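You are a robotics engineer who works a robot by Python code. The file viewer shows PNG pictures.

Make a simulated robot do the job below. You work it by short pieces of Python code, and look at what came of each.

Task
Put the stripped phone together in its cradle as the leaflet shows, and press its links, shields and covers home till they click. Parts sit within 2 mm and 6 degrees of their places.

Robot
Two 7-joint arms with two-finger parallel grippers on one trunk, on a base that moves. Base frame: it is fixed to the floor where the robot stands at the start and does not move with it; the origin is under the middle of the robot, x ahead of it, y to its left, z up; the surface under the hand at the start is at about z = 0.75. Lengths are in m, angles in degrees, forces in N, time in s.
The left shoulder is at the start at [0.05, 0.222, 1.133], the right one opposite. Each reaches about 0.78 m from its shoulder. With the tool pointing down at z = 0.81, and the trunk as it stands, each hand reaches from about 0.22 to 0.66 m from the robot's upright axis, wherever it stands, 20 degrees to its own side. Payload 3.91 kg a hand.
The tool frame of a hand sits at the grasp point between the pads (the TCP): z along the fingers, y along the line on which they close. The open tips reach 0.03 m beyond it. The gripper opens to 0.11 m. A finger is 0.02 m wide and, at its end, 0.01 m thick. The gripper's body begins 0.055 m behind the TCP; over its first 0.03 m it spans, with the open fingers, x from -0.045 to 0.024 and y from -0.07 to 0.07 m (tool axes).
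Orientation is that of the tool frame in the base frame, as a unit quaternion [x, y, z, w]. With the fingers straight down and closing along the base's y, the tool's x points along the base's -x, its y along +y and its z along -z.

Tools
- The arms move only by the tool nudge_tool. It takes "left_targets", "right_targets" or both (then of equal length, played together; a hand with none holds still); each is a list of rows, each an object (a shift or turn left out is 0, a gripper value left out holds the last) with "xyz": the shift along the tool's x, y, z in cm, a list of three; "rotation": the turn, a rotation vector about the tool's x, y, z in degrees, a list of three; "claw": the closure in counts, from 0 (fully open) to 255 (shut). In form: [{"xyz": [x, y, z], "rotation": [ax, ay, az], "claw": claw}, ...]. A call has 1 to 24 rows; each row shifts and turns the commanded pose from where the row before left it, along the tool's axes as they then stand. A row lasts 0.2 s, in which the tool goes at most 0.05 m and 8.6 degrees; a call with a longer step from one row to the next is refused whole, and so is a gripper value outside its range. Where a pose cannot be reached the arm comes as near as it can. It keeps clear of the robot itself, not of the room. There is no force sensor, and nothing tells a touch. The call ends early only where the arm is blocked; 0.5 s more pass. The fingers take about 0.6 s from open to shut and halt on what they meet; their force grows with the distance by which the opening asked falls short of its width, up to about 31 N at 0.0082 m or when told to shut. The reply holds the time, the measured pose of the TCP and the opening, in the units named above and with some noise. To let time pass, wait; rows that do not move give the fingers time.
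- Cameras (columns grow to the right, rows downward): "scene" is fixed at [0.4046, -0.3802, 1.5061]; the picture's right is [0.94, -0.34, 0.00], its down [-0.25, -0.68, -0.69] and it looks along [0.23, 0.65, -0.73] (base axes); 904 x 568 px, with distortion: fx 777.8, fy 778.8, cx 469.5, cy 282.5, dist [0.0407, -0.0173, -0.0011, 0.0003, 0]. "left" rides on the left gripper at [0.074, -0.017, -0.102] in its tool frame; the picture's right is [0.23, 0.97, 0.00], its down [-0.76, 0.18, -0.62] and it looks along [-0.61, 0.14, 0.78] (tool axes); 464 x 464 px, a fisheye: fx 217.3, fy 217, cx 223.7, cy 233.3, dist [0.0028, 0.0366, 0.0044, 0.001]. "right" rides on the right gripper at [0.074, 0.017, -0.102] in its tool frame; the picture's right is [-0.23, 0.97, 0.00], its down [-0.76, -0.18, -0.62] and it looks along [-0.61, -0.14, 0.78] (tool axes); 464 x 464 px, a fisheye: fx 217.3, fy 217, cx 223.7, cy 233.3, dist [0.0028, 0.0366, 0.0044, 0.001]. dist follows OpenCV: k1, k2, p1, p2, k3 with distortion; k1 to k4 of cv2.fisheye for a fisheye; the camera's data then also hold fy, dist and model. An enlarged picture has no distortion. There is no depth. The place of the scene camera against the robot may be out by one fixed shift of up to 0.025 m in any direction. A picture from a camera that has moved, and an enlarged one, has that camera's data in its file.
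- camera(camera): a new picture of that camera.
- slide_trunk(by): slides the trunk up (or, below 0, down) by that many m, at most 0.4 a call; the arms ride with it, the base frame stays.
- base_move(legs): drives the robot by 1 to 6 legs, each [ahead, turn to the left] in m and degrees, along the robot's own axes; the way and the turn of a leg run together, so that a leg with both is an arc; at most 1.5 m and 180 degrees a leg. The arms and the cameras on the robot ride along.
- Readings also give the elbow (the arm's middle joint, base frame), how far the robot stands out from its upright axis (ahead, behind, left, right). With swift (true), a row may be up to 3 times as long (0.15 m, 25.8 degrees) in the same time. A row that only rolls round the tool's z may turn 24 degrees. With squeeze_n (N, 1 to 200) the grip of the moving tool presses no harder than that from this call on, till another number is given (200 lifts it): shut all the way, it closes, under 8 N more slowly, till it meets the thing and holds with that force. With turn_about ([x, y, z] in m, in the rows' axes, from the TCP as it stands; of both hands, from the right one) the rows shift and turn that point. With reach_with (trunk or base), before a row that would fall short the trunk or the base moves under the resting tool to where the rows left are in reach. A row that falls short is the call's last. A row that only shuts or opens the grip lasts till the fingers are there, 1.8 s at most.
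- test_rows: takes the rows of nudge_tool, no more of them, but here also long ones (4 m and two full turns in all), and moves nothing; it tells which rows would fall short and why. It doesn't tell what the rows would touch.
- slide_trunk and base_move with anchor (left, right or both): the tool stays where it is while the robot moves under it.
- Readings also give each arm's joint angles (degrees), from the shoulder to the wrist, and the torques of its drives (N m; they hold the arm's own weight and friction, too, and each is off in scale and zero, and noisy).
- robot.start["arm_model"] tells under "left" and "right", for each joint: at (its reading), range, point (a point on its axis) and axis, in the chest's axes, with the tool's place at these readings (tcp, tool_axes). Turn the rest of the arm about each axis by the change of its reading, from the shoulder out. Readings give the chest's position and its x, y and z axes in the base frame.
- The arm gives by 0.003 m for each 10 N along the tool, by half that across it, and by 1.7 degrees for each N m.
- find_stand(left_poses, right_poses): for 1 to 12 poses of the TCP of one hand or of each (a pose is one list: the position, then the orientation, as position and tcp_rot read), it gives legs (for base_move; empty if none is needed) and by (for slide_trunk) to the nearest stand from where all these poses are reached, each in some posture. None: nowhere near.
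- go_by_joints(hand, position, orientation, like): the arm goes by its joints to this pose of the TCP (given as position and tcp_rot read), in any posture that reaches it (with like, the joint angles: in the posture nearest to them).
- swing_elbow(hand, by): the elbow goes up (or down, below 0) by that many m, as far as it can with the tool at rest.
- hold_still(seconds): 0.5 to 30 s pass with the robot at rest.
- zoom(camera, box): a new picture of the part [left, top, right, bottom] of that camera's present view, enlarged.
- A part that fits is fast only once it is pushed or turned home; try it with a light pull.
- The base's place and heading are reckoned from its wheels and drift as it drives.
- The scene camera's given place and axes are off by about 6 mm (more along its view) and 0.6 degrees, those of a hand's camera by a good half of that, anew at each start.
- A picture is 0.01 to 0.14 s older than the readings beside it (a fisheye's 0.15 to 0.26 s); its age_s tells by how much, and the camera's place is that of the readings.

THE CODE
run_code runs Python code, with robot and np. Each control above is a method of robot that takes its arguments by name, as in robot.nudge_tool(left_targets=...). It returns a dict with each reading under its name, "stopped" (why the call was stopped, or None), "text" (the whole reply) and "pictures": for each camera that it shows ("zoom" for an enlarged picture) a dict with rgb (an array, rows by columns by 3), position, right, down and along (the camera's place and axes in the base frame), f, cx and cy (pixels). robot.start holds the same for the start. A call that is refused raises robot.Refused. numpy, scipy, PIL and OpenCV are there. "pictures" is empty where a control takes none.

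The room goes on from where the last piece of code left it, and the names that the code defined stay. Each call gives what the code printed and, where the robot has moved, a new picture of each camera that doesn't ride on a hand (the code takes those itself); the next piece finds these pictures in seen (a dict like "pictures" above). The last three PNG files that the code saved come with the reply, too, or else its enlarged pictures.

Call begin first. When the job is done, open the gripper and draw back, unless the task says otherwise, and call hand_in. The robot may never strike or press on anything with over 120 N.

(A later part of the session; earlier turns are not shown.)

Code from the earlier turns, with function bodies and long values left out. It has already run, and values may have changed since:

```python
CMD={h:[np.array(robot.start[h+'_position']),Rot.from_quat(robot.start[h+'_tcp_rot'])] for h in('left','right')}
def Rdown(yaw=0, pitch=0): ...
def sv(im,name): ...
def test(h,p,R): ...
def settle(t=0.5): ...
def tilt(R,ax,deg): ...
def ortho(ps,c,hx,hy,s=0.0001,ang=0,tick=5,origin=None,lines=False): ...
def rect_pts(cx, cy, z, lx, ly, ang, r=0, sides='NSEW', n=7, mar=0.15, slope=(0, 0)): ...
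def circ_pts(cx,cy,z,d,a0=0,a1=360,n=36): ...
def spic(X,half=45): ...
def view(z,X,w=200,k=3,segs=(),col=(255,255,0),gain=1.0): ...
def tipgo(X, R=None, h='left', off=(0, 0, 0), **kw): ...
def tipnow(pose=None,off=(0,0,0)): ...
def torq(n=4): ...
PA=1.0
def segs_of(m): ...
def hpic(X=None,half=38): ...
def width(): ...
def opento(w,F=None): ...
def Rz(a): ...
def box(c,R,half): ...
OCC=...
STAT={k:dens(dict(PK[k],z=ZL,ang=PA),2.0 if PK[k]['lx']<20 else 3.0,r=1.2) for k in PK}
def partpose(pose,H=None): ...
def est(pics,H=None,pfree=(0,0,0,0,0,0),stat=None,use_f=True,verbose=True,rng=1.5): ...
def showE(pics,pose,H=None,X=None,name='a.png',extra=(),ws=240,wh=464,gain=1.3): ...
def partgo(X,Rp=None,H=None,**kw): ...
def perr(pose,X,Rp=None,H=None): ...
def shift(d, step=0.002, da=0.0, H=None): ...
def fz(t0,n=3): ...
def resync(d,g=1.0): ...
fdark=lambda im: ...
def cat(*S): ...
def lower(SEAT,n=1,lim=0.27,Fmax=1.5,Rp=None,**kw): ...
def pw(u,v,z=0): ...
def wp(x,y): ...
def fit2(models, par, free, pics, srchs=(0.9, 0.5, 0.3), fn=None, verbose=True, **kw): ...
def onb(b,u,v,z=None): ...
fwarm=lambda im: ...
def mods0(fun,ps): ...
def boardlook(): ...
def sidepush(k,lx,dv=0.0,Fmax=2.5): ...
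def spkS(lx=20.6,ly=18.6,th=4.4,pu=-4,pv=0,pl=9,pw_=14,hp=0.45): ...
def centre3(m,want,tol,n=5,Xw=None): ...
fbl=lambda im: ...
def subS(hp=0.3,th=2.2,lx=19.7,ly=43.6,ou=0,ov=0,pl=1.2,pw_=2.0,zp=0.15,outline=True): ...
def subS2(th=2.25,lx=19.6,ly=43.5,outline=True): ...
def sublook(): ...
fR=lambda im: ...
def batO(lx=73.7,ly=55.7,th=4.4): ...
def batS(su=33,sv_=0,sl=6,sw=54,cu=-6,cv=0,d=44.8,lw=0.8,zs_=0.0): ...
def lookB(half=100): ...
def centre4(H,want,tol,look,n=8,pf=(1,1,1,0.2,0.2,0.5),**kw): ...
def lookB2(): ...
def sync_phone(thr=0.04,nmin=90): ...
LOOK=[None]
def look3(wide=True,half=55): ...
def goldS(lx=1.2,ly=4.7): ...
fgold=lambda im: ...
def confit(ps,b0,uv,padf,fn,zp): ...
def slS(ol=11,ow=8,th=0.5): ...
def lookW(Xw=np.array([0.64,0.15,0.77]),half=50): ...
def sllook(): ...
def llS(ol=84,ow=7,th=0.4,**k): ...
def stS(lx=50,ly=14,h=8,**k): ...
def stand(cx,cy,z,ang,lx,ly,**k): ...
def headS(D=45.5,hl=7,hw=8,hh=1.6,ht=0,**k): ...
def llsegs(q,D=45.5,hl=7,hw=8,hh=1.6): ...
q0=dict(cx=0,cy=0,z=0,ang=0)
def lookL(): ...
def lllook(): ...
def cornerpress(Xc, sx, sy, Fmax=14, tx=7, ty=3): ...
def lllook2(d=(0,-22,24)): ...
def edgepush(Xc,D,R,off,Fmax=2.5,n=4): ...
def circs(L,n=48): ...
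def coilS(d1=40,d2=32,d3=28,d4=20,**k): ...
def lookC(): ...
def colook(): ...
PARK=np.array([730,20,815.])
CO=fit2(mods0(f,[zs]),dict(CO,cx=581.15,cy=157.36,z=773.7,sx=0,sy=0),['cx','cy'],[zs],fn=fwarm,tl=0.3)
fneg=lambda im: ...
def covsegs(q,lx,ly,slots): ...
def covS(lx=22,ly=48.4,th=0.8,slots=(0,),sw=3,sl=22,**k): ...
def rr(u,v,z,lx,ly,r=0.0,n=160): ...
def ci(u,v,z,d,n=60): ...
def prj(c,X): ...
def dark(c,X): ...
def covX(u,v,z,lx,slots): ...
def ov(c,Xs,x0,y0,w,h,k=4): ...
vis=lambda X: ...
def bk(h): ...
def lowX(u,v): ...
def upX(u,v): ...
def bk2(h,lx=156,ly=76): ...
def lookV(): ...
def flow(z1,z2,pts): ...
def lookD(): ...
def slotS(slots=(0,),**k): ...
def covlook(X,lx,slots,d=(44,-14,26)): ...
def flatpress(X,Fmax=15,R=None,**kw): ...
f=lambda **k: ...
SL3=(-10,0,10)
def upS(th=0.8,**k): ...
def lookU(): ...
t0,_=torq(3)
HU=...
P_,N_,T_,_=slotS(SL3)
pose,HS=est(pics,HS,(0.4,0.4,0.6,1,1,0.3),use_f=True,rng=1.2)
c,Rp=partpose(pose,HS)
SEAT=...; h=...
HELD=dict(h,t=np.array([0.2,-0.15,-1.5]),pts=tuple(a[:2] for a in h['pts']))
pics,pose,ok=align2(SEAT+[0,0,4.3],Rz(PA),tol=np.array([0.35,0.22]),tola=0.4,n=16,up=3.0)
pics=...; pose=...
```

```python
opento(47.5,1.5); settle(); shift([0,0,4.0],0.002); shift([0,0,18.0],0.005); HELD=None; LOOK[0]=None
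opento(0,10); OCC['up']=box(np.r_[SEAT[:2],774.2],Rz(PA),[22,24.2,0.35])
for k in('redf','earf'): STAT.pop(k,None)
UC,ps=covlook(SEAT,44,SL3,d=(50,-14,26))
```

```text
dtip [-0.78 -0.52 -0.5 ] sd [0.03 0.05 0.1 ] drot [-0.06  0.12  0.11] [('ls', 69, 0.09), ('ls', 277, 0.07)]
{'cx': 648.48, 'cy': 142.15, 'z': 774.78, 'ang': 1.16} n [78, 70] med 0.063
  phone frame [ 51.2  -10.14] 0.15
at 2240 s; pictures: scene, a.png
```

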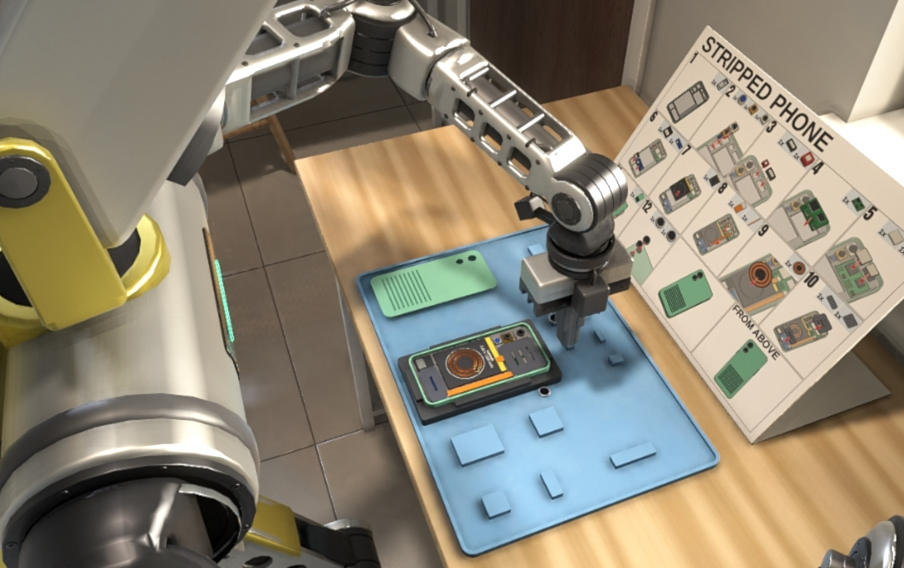

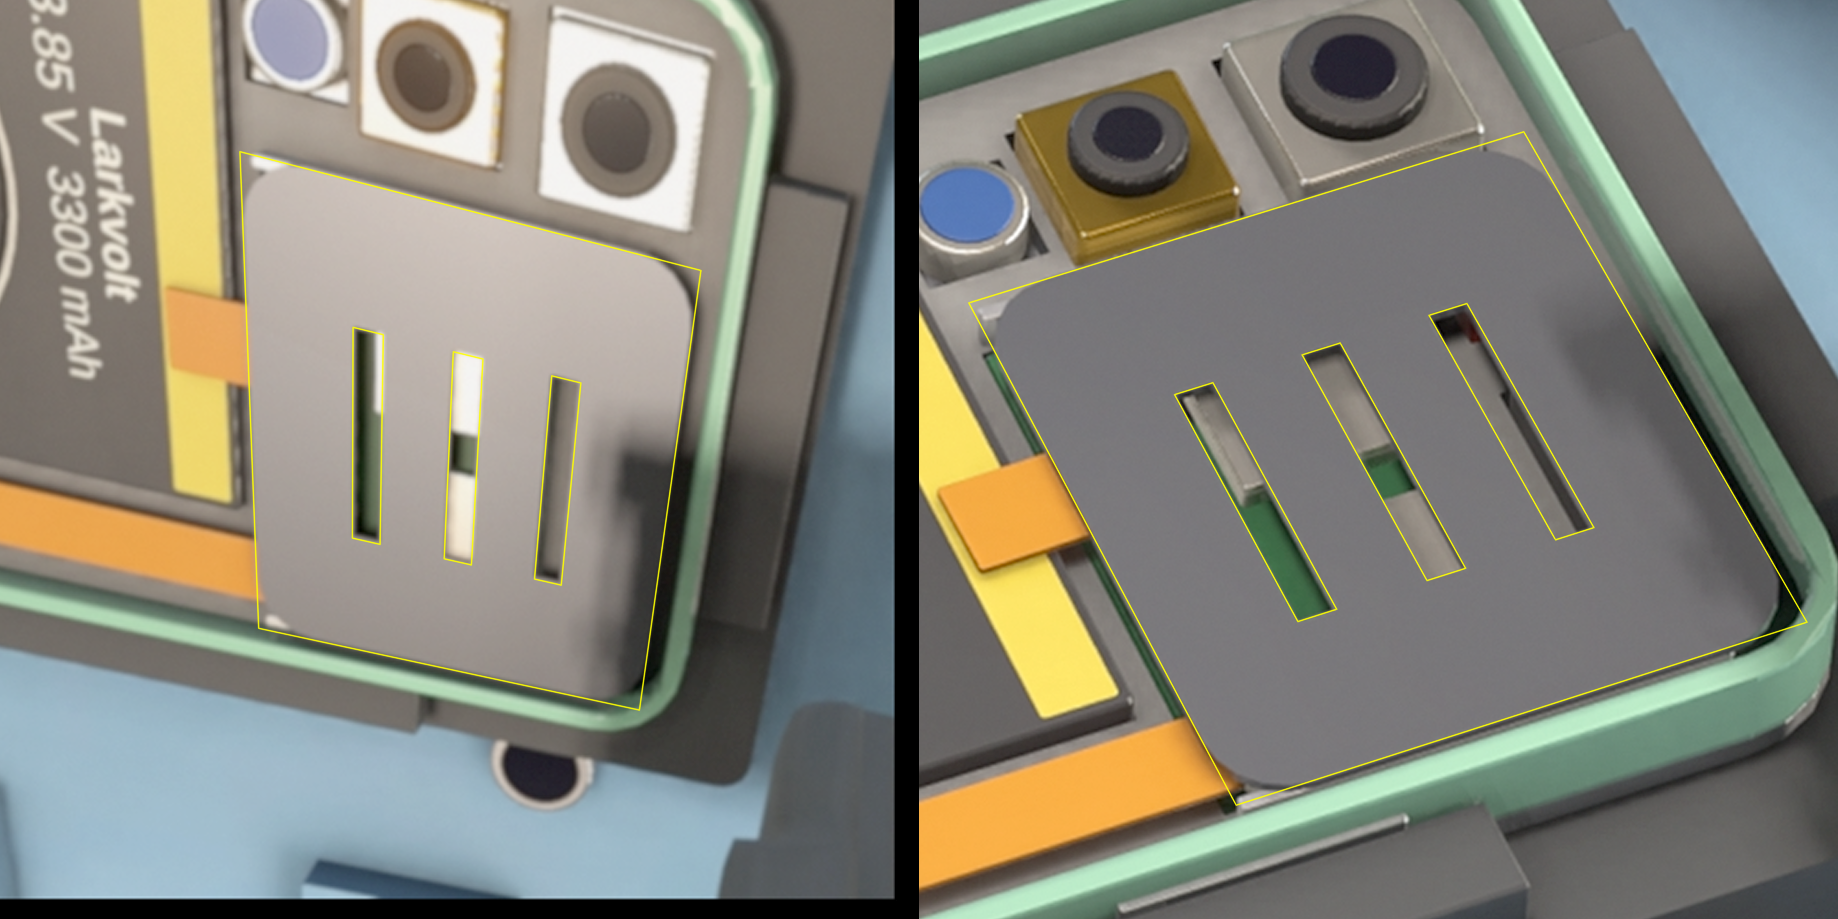

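```python
flatpress([UC['cx'],UC['cy'],774.65])
def upfit():
    tipgo(np.r_[tipnow()[:2],800],step=0.006); tipgo(PARK,Rdown(-89)); settle(); sync_phone()
    X=pw(51,-10); X[2]=774.6; zs=spic(X/1000,50); f=lambda **k:slotS(SL3)
    q=fit2(mods0(f,[zs]),dict(UC,cx=X[0],cy=X[1],z=774.6),['cx','cy','ang'],[zs],fn=fdark,tl=0.3,srchs=(1.0,0.5,0.3)); print(wp(q['cx'],q['cy']),q['ang']-PA)
    sv(view(zs,X/1000,560,1.7,covsegs(q,44,48.4,SL3),gain=1.4),'a.png'); return q
UC=upfit()
e=onb(UC,-22-1.6,-5)
edgepush([e['cx'],e['cy'],773.8],Rz(PA).apply([1,0,0]),tilt(Rdown(PA),'y',12),np.array([-10.0,0,0]))
UC=upfit()
```

```text
dtip [-0.27 -0.35 -0.26] sd [0.03 0.03 0.09] drot [ 0.15 -0.05  0.21] [('ls', 111, 0.07), ('ls', 231, 0.07)]
over err [-0.28 -0.37 -0.23]
cmd 775.3 F [-0.1  0.1 -0.1] tip nan
cmd 774.3 F [-0.9 -0.1  1.4] tip nan
cmd 773.3 F [-0.5  0.2  2.3] tip nan
cmd 772.3 F [-1.   0.4  4.7] tip nan
cmd 771.3 F [-1.5  0.8  7. ] tip nan
cmd 770.3 F [-1.9  1.3  9.1] tip nan
cmd 769.3 F [-2.3  1.6 11.1] tip nan
cmd 768.3 F [-3.6  0.5 13.4] tip nan
cmd 767.3 F [-3.5  2.6 15.4] tip nan
{'dx': 0.6, 'dy': -0.31, 'da': -0.0} n 247 med 0.01
{'cx': 648.74, 'cy': 141.85, 'ang': 1.19} n [67] med 0.032
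[ 50.85 -10.13] 0.17741855871134793
  dtip [0.37 0.35 0.35] sd [0.04 0.02 0.07] drot [ 0.23 -0.09 -0.07] [('ls', 74, 0.07), ('ls', 288, 0.1)]
over err [0.4  0.35 0.33]
down [0.  0.1 0.1]
down [-0.  0.  0.]
down [-0.   0.   0.1]
push [-0.   0.   0.1] edge [ 1.22 -0.19  0.61]
push [-2.2  0.1  0.5] edge [ 1.64 -0.57  0.85]
push [-4.1 -0.2  0.6] edge [ 3.32 -0.23  0.53]
{'dx': 0.03, 'dy': 0.01, 'da': 0.01} n 247 med 0.009
{'cx': 648.76, 'cy': 141.86, 'ang': 1.26} n [62] med 0.032
[ 50.88 -10.12] 0.2477442151349063
at 2285 s; pictures: scene, b.png, a.png
```

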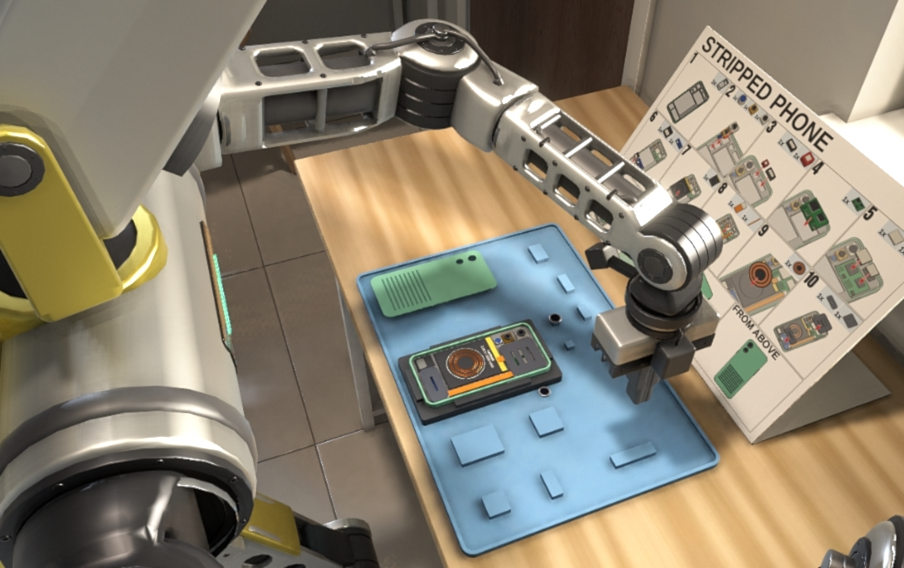

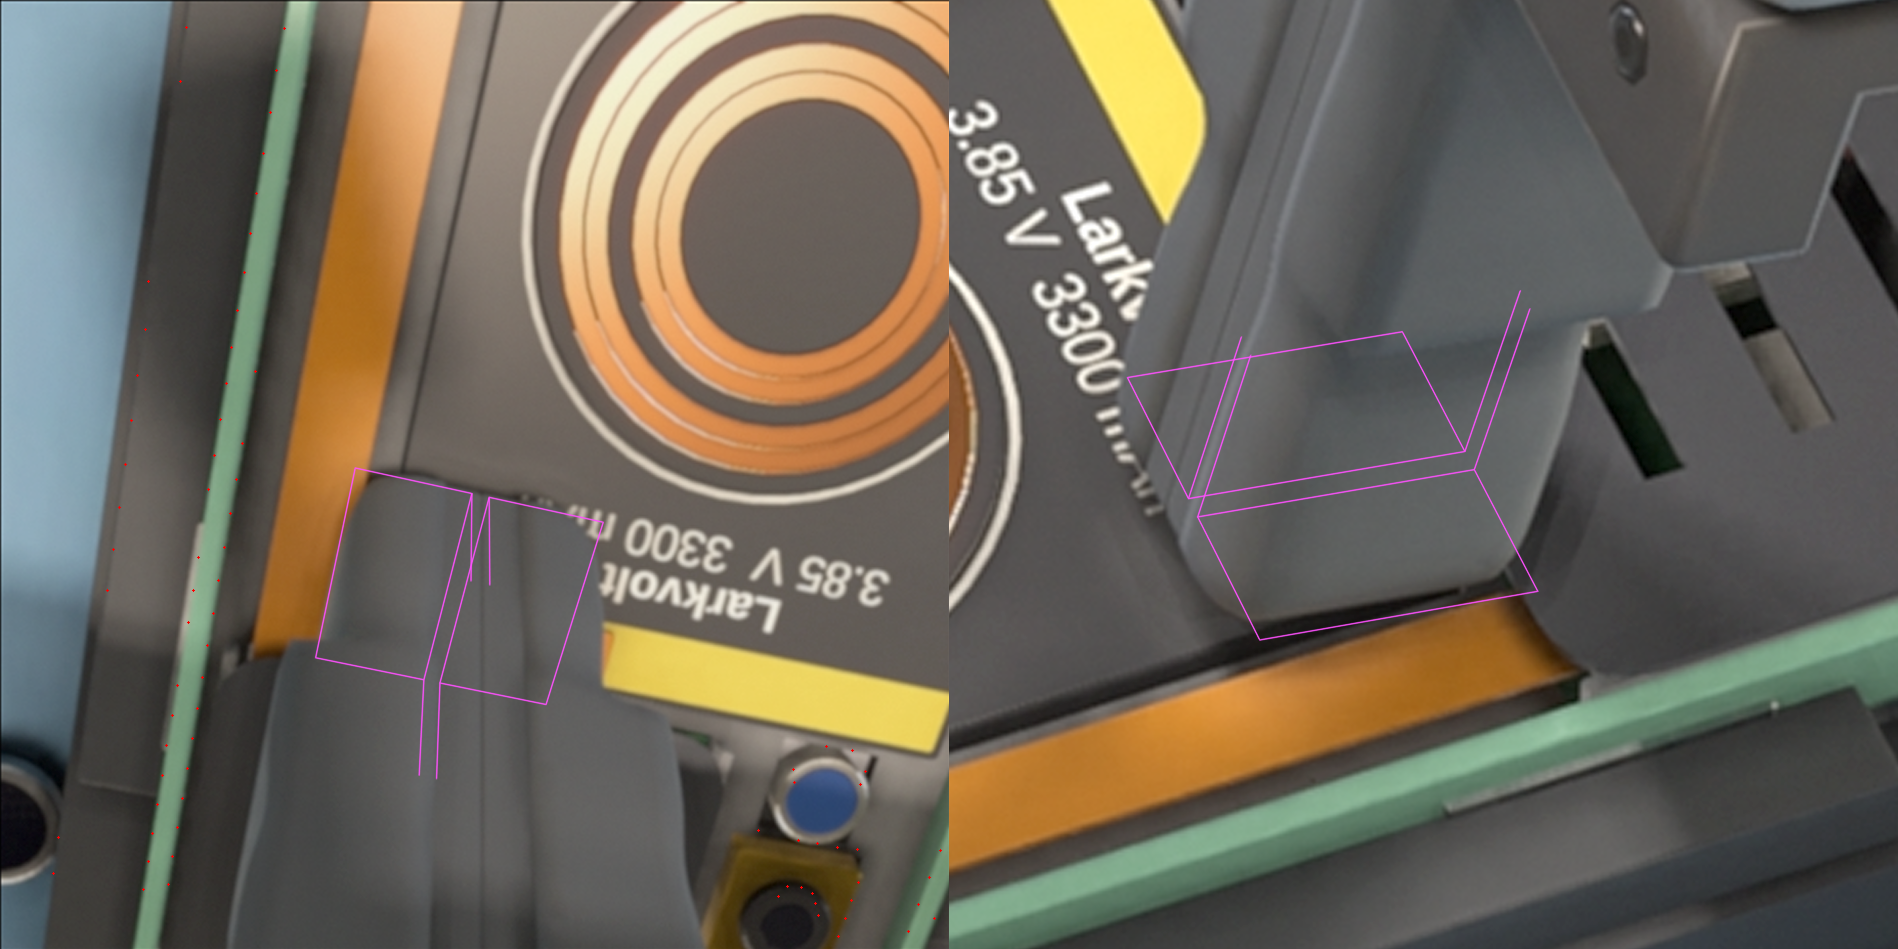

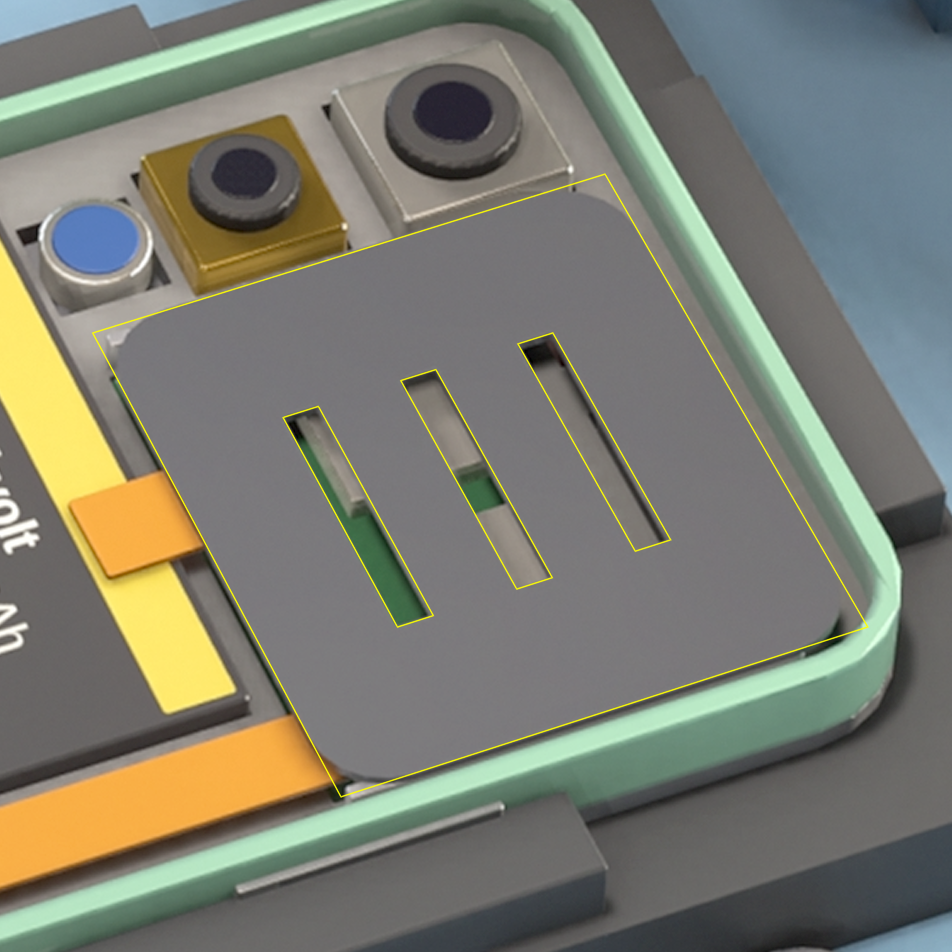

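```python
zA=spic(np.r_[pw(-35,0)[:2],772]/1000,50); zB=spic(np.r_[pw(38,0)[:2],772]/1000,50)
sv(np.hstack([zA['rgb'],zB['rgb']]),'a.png')
f=lambda **k:coilS(39.87,31.88,27.91,19.92); X=pw(-15.8,5.8)
CO=fit2(mods0(f,[zA]),dict(CO,cx=X[0],cy=X[1]),['cx','cy'],[zA],fn=fwarm,tl=0.3); print('coil',wp(CO['cx'],CO['cy']))
zk=[spic(np.array([x,0.306,0.762]),45) for x in(0.552,0.630)]
sv(np.hstack([z['rgb'] for z in zk]),'b.png')
sv(ortho(zk,(0.59,0.306,0.7618),0.088,0.048,s=0.0001).transpose(1,0,2)[:,::-1],'c.png')
```

```text
{'cx': 581.89, 'cy': 156.62} n [192] med 0.022
coil [-15.72   5.82]
at 2285 s; pictures: a.png, b.png, c.png
```

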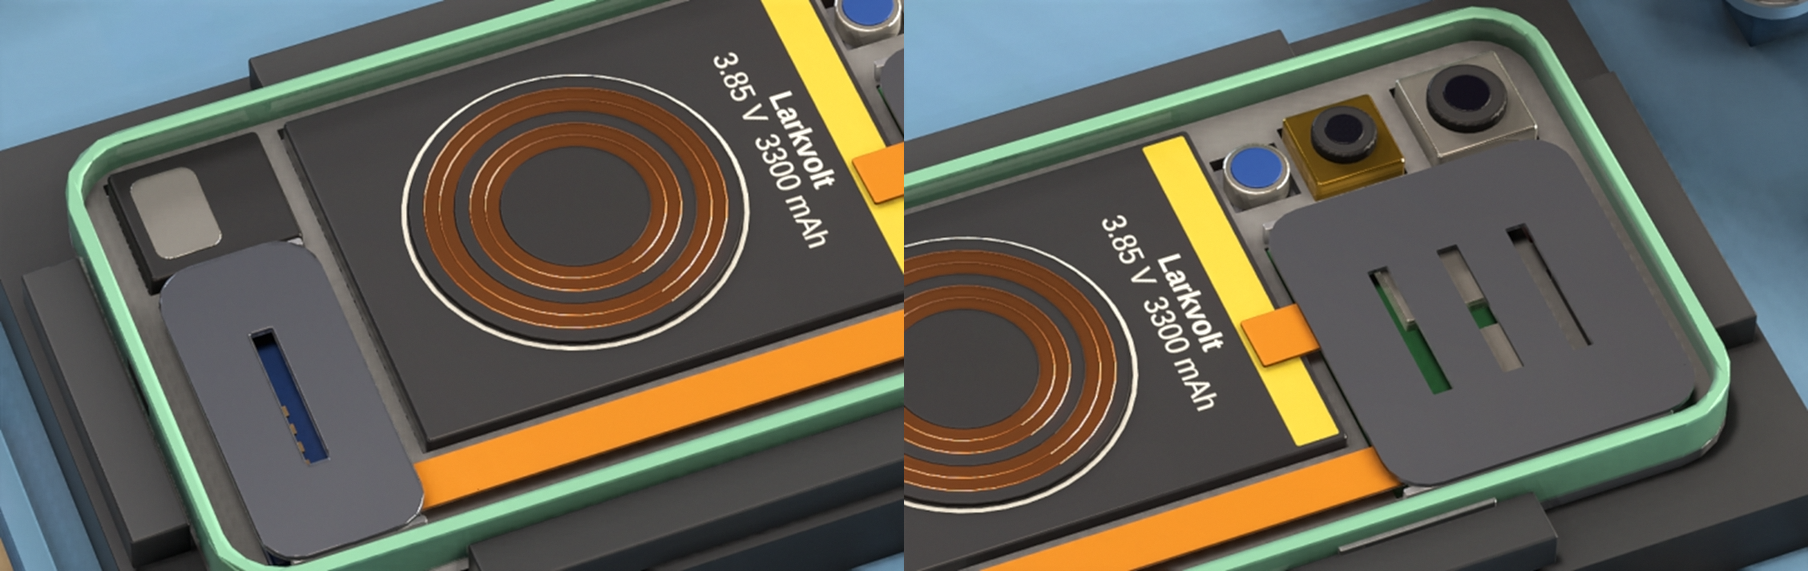

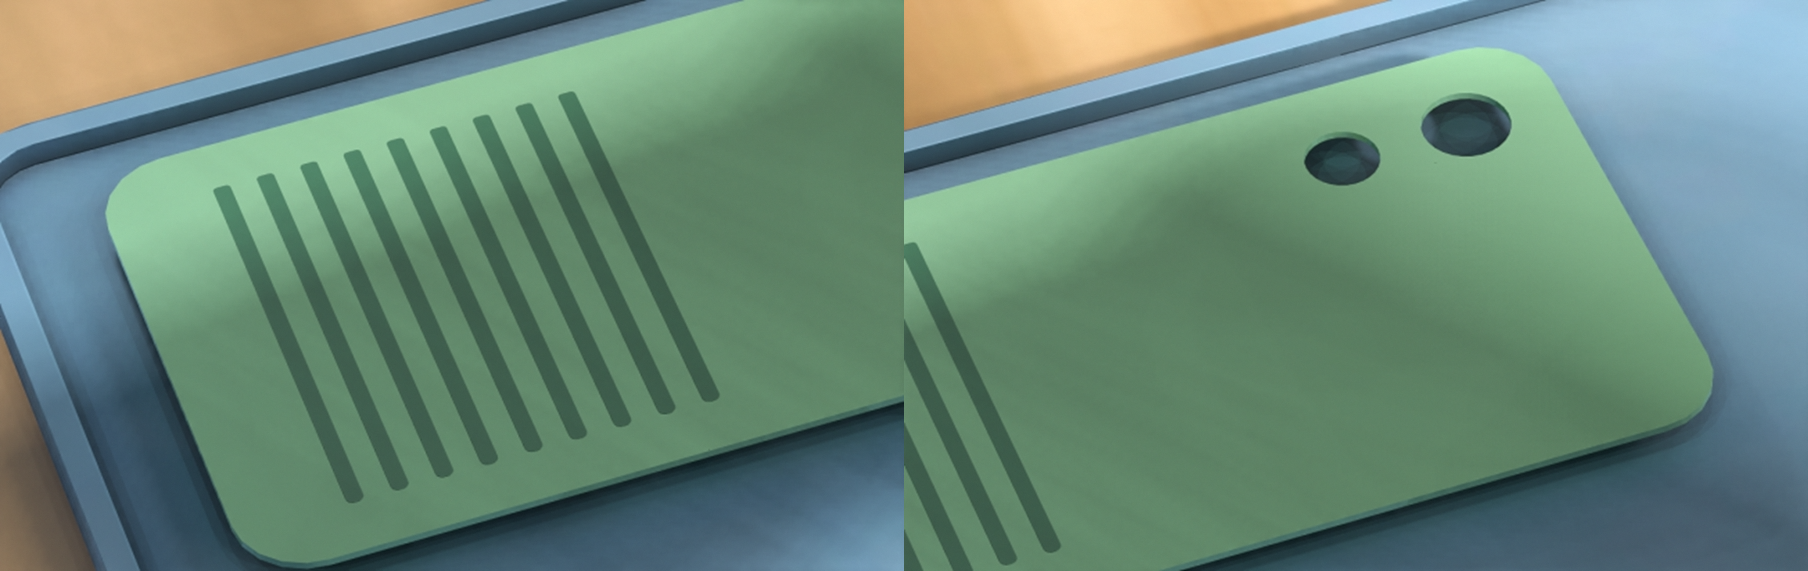

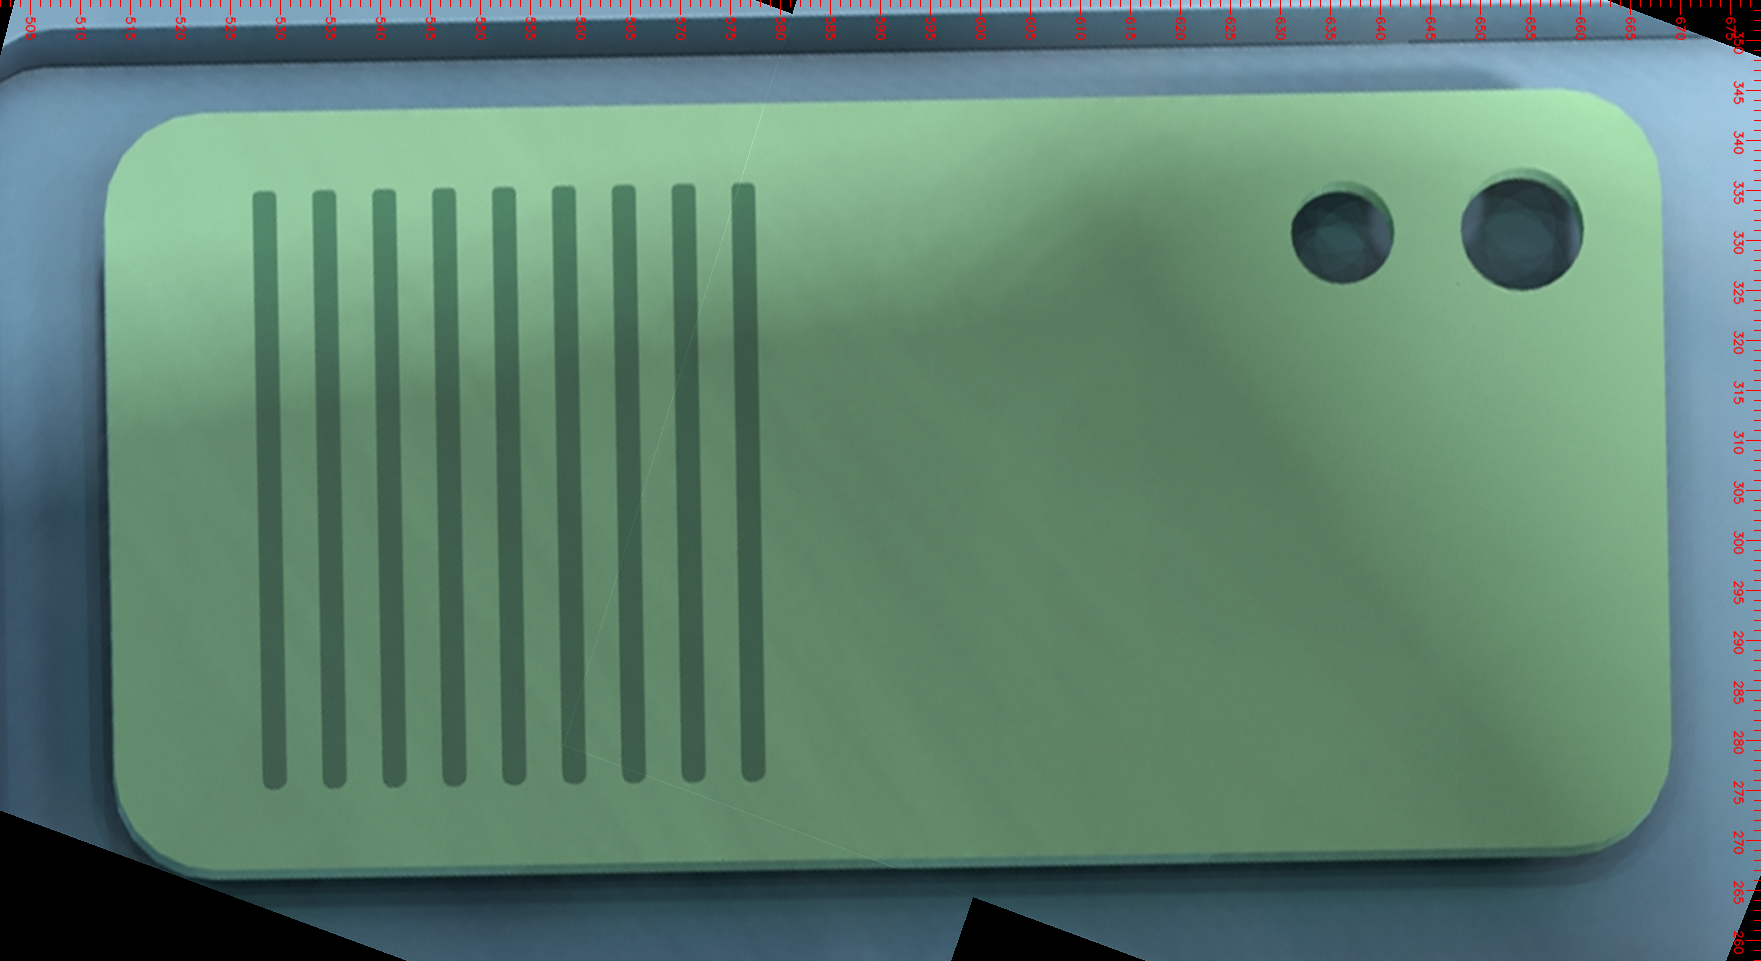

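```python
fg2=lambda im:im[...,1]-0.5*im[...,2]
def stripeS(u0=-62,du=6,sw=2.4,sl=60,v0=0,**k):
    o=[]
    for i in range(9):
        for s in 'NSWE':
            P,N,T=rect_pts(u0+du*i,v0,0,sw,sl,0,r=1.0,sides=s,n=10 if s in 'NS' else 2,mar=0.0); o.append((P,N,T,0*N))
    return cat(*o)
def outS(lx=155.8,ly=75.8,**k):
    P,N,T=cat(rect_pts(0,0,0,lx,ly,0,r=11,sides='NS',n=24,mar=0),rect_pts(0,0,0,lx,ly,0,r=11,sides='WE',n=50,mar=0)); return P,-N,T,0*N
def holeS(d1=12.2,d2=10.2,u1=64,u2=46,vh=24,**k):
    o=[]
    for u,d in((u1,d1),(u2,d2)):
        P,N,T=circ_pts(u,vh,0,d,n=24); o.append((P,N,T,N))
    return cat(*o)
par=dict(cx=590.6,cy=306.1,z=761.9,ang=1.0,sx=0,sy=0,lx=155.8,ly=75.8)
qk=fit2(mods0(outS,zk),par,['cx','cy','ang','lx','ly'],zk,fn=fg2,tl=0.4,srchs=(0.7,0.4,0.3))
qs=fit2(mods0(stripeS,zk[:1]),dict(qk,u0=-62,du=6,sw=2.4,sl=60,v0=0),['u0','du','sw','sl','v0'],zk[:1],fn=fg2,tl=0.3,srchs=(0.7,0.4,0.3))
qh=fit2(mods0(holeS,zk[1:]),dict(qk,d1=12.2,d2=10.2,u1=64,u2=46,vh=24),['d1','d2','u1','u2','vh'],zk[1:],fn=fg2,tl=0.2,srchs=(0.7,0.4,0.3))
def bksegs(q):
    S=segs_of(dict(q,lx=qk['lx'],ly=qk['ly']))
    for i in (0,8): S+=segs_of(dict(onb(q,qs['u0']+qs['du']*i,qs['v0']),lx=qs['sw'],ly=qs['sl']))
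    for u,d in((qh['u1'],qh['d1']),(qh['u2'],qh['d2'])): S+=segs_of(dict(onb(q,u,qh['vh']),d=d))
    return S
S=bksegs(qk)+segs_of(dict(qk,z=760.9))
sv(np.hstack([view(zk[0],[0.535,0.295,0.762],480,2,S,gain=1.2),view(zk[1],[0.645,0.305,0.762],480,2,S,gain=1.2)]),'a.png')
```

```text
{'cx': 590.69, 'cy': 305.99, 'ang': 1.01, 'lx': 155.77, 'ly': 75.75} n [81, 78] med 0.009
{'u0': -61.8, 'du': 5.99, 'sw': 2.4, 'sl': 59.82, 'v0': 0.03} n [216] med 0.007
{'d1': 12.24, 'd2': 10.28, 'u1': 63.88, 'u2': 45.94, 'vh': 23.92} n [24] med 0.008
at 2285 s; pictures: a.png
```

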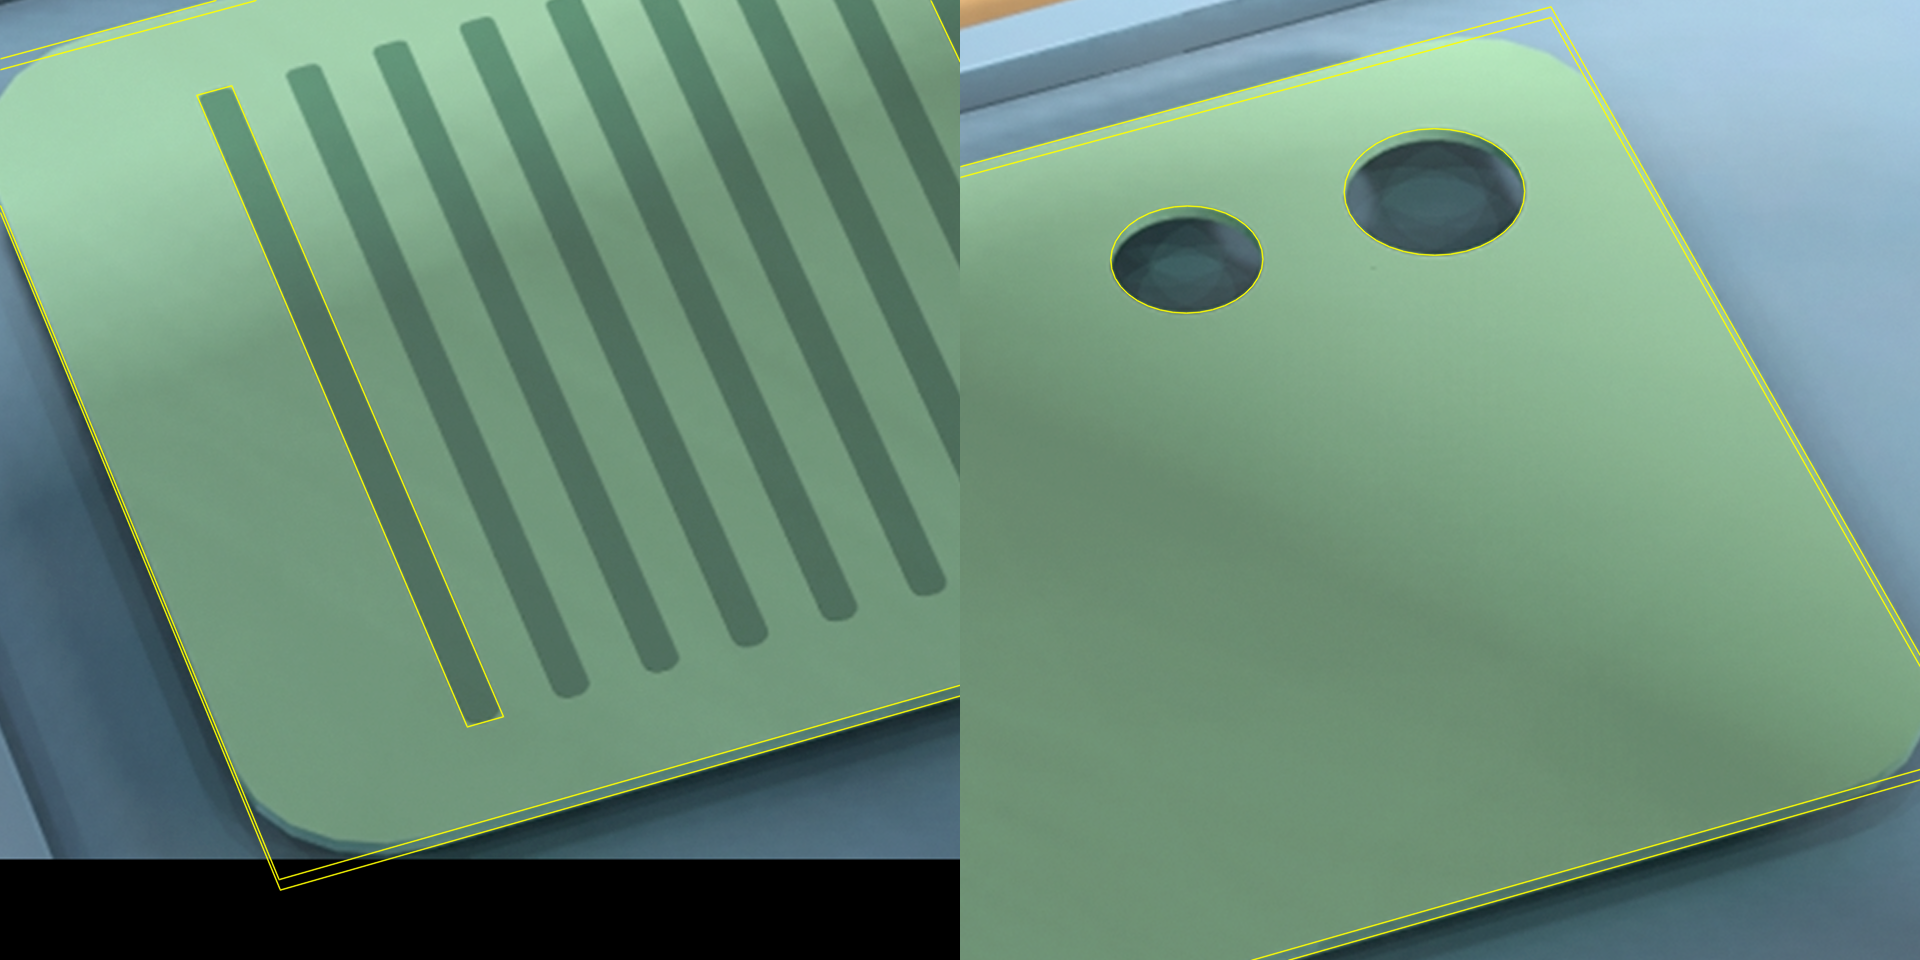

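```python
P_,N_,T_,Fv=cat(stripeS(-62,6,2.4,60,0),holeS(12.26,10.3,64,46,24))
HB=dict(name='back',pts=(P_,N_,T_),face=Fv,fn=fg2,segs=bksegs(q0),h=1.0,boxes=[([0,0,-0.5],[78,30,0.5]),([0,0,-0.5],[70,38,0.5])])
Bc=np.array([qk['cx'],qk['cy'],761.9]); R=Rdown(1.0)
print(test('left',(Bc+[0,0,29])/1000,R),test('left',(Bc+[0,0,70])/1000,R))
tipgo([680,150,815],Rdown(-45)); tipgo(np.r_[Bc[:2],805],R); opento(81,10); tipgo(Bc+[0,0,11],R,step=0.008); tipgo(Bc+[0,0,5],step=0.002); settle()
def lookK():
    X=tipnow()/1000; U=CMD['left'][1]
    return [hpic(X+U.apply([0.035,0,0.003]),100),spic(X+U.apply([0.02,0,0.003]),70),hpic(X+U.apply([0.01,-0.05,0]),160)]
HB=dict(HB,t=R.inv().apply(Bc-tipnow()),R=R.inv()*Rz(qk['ang']))
pics=lookK(); pose,h=est(pics,HB,(0.7,0.7,1.0,0.1,0.1,0.3),use_f=True,rng=2.0); c,Rp=partpose(pose,h); print(c,np.degrees(Rp.as_rotvec()),width())
showE(pics,pose,h,ws=640,name='a.png')
```

```text
every row is in reach every row is in reach
  dtip [-0.02 -0.77 -0.12] sd [0.02 0.04 0.06] drot [-0.11  0.28  0.2 ] [('lp', 216, 0.05), ('sf', 15, 0.1), ('sp', 216, 0.01), ('ls', 204, 0.07), ('lp', 183, 0.11)]
  part in tool [-0.32  1.26  5.42] dR [ 0.02 -0.08  0.25] sd [0.02 0.03 0.07 0.06 0.07 0.03]
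[590.92 306.42 761.35] [-0.13  0.17  0.98] 80.8
at 2294 s; pictures: scene, a.png
```

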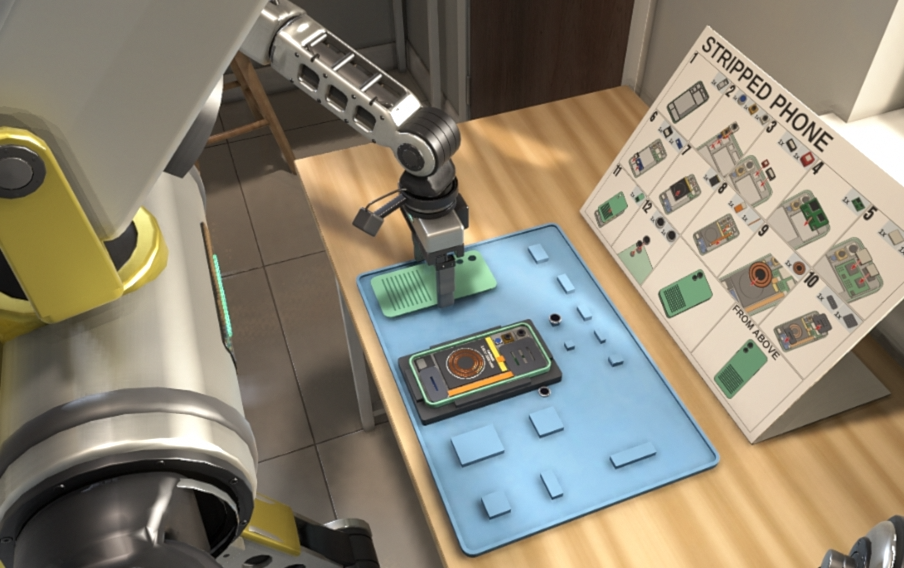

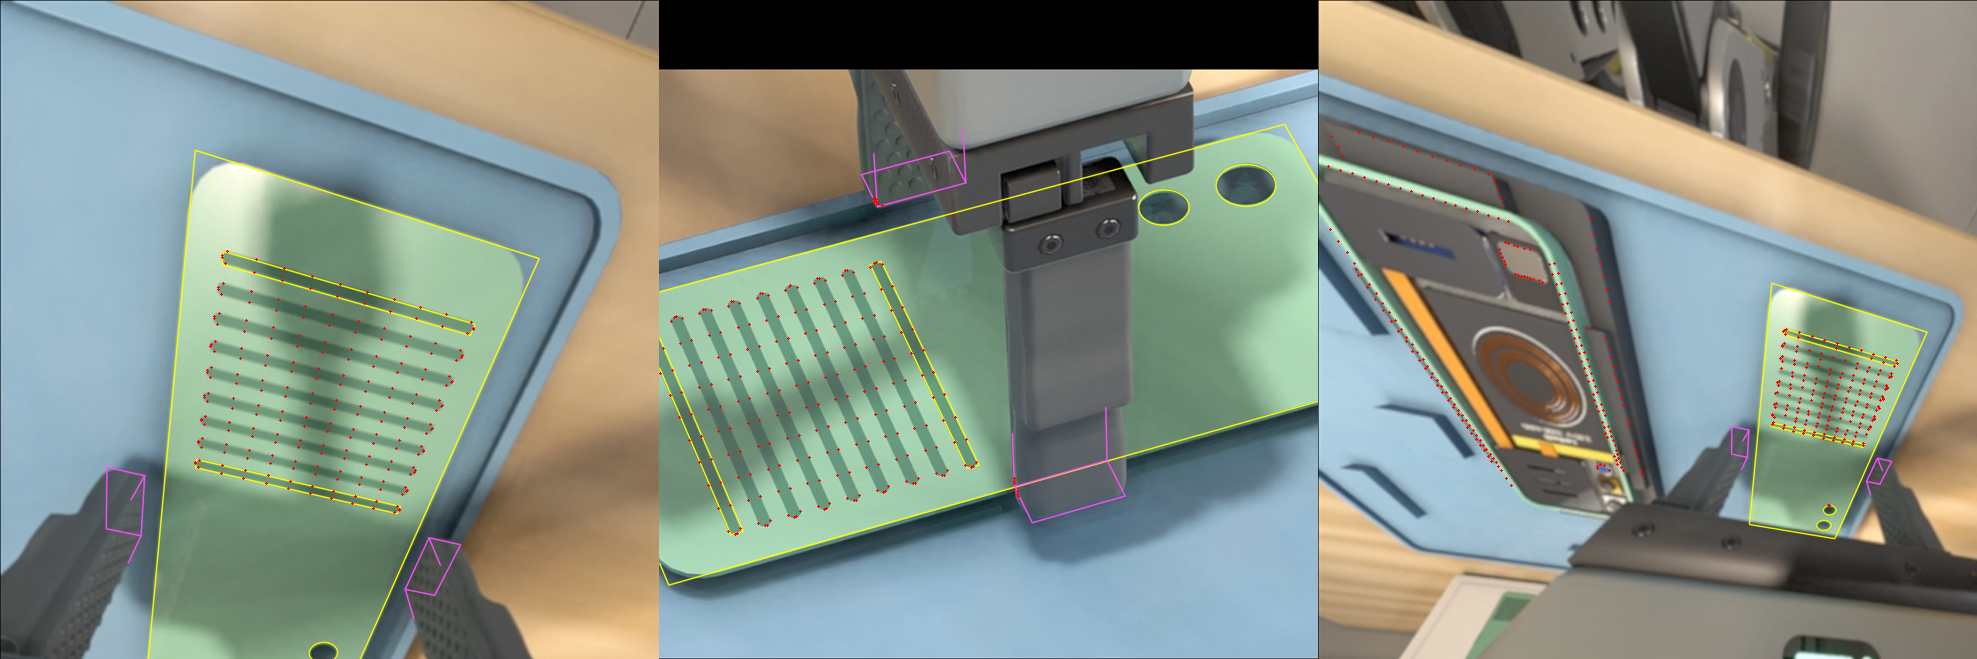

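```python
HB=h
pics,pose,HB=centre4(HB,(0.4,0,3.5),(1.0,0.35,0.45),lookK,n=8,pf=(0.6,0.6,0.6,0.1,0.1,0.2),use_f=False)
t0,_=torq(4)
for i in range(5):
    shift([0,0,-0.98])
    if i>2:
        F=fz(t0,3); print(F.round(1))
        if F[2]>0.8: break
HB=dict(HB,t=HB['t']-[0,0,0.98*(i+1)])
pics=lookK(); pose,HB=est(pics,HB,(0.4,0.4,0.5,0.1,0.1,0.2),use_f=False,rng=1.2); print(partpose(pose,HB)[0])
if -2.2<HB['t'][2]<-0.8 and abs(HB['t'][1])<0.7:
    opento(76.8,2); print(width()); opento(71,3); settle(); print(width())
    pics=lookK(); pose,HB=est(pics,HB,(0.3,0.3,0.4,0.6,0.6,0.3),use_f=False,rng=1.0); c,Rp=partpose(pose,HB); print(c,np.degrees(Rp.as_rotvec()))
    shift([0,0,2.0],0.001); settle(2.0)
    pics=lookK(); pose,HB=est(pics,HB,(0.3,0.3,0.5,0.6,1,0.3),use_f=False,rng=1.5); c,Rp=partpose(pose,HB); print(c,np.degrees(Rp.as_rotvec()),width())
showE(pics[:2],pose,HB,ws=700,name='a.png')
```

```text
0 in tool [-0.32  1.25  5.39] part [590.92 306.43 761.36] rel [-0.14  0.14  0.97] tool [-0.12  0.29  1.23] {'lp': 215, 'sp': 216, 'ls': 208}
1 in tool [0.09 0.3  2.99] part [590.92 306.44 761.37] rel [-0.15  0.11  0.98] tool [-0.13  0.32  1.24] {'lp': 216, 'sp': 216, 'ls': 206}
2 in tool [0.21 0.38 3.11] part [590.92 306.44 761.39] rel [-0.15  0.07  0.97] tool [-0.14  0.3   1.22] {'lp': 215, 'sp': 216, 'ls': 199}
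3 in tool [0.54 0.02 4.25] part [590.94 306.5  761.32] rel [-0.16  0.08  0.97] tool [-0.17  0.37  1.23] {'lp': 216, 'sp': 216, 'ls': 206}
4 in tool [0.61 0.12 2.96] part [590.93 306.46 761.38] rel [-0.16  0.05  0.97] tool [-0.16  0.35  1.22] {'lp': 216, 'sp': 216, 'ls': 198}
5 in tool [0.65 0.18 3.99] part [590.93 306.47 761.37] rel [-0.16  0.05  0.97] tool [-0.19  0.4   1.22] {'lp': 222, 'sp': 216, 'ls': 204}
6 in tool [-0.28 -0.11  3.76] part [590.93 306.48 761.37] rel [-0.14  0.01  0.96] tool [-0.15  0.34  1.22] {'lp': 216, 'sp': 216, 'ls': 206}
[ 0.1 -0.1 -0.3]
[ 0.1  0.1 -0.3]
  dtip [0.37 0.1  0.06] sd [0.02 0.04 0.06] drot [-0.17  0.4   0.21] [('lp', 216, 0.05), ('sp', 216, 0.01), ('ls', 192, 0.09), ('lp', 176, 0.12)]
  part in tool [ 0.37 -0.12 -1.24] dR [ 0.   -0.    0.01] sd [0.02 0.03 0.07 0.05 0.07 0.03]
[590.94 306.54 761.34]
76.8
75.80000000000001
  dtip [0.37 0.12 0.02] sd [0.02 0.04 0.06] drot [-0.16  0.38  0.2 ] [('lp', 215, 0.04), ('sp', 216, 0.01), ('ls', 191, 0.08), ('lp', 169, 0.11)]
  part in tool [ 0.39 -0.01 -1.35] dR [ 0.02  0.01 -0.01] sd [0.02 0.03 0.07 0.06 0.1  0.03]
[590.92 306.65 761.4 ] [-0.16  0.02  0.98]
  dtip [ 0.29  0.26 -0.73] sd [0.02 0.04 0.06] drot [-0.41  0.16  0.2 ] [('lp', 216, 0.04), ('sp', 216, 0.01), ('ls', 178, 0.07), ('lp', 171, 0.11)]
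  part in tool [ 0.39 -0.05 -1.27] dR [-0.25  0.17 -0.02] sd [0.02 0.03 0.07 0.06 0.09 0.03]
[590.83 306.77 762.58] [-0.16 -0.02  0.99] 75.80000000000001
at 2320 s; pictures: scene, a.png
```

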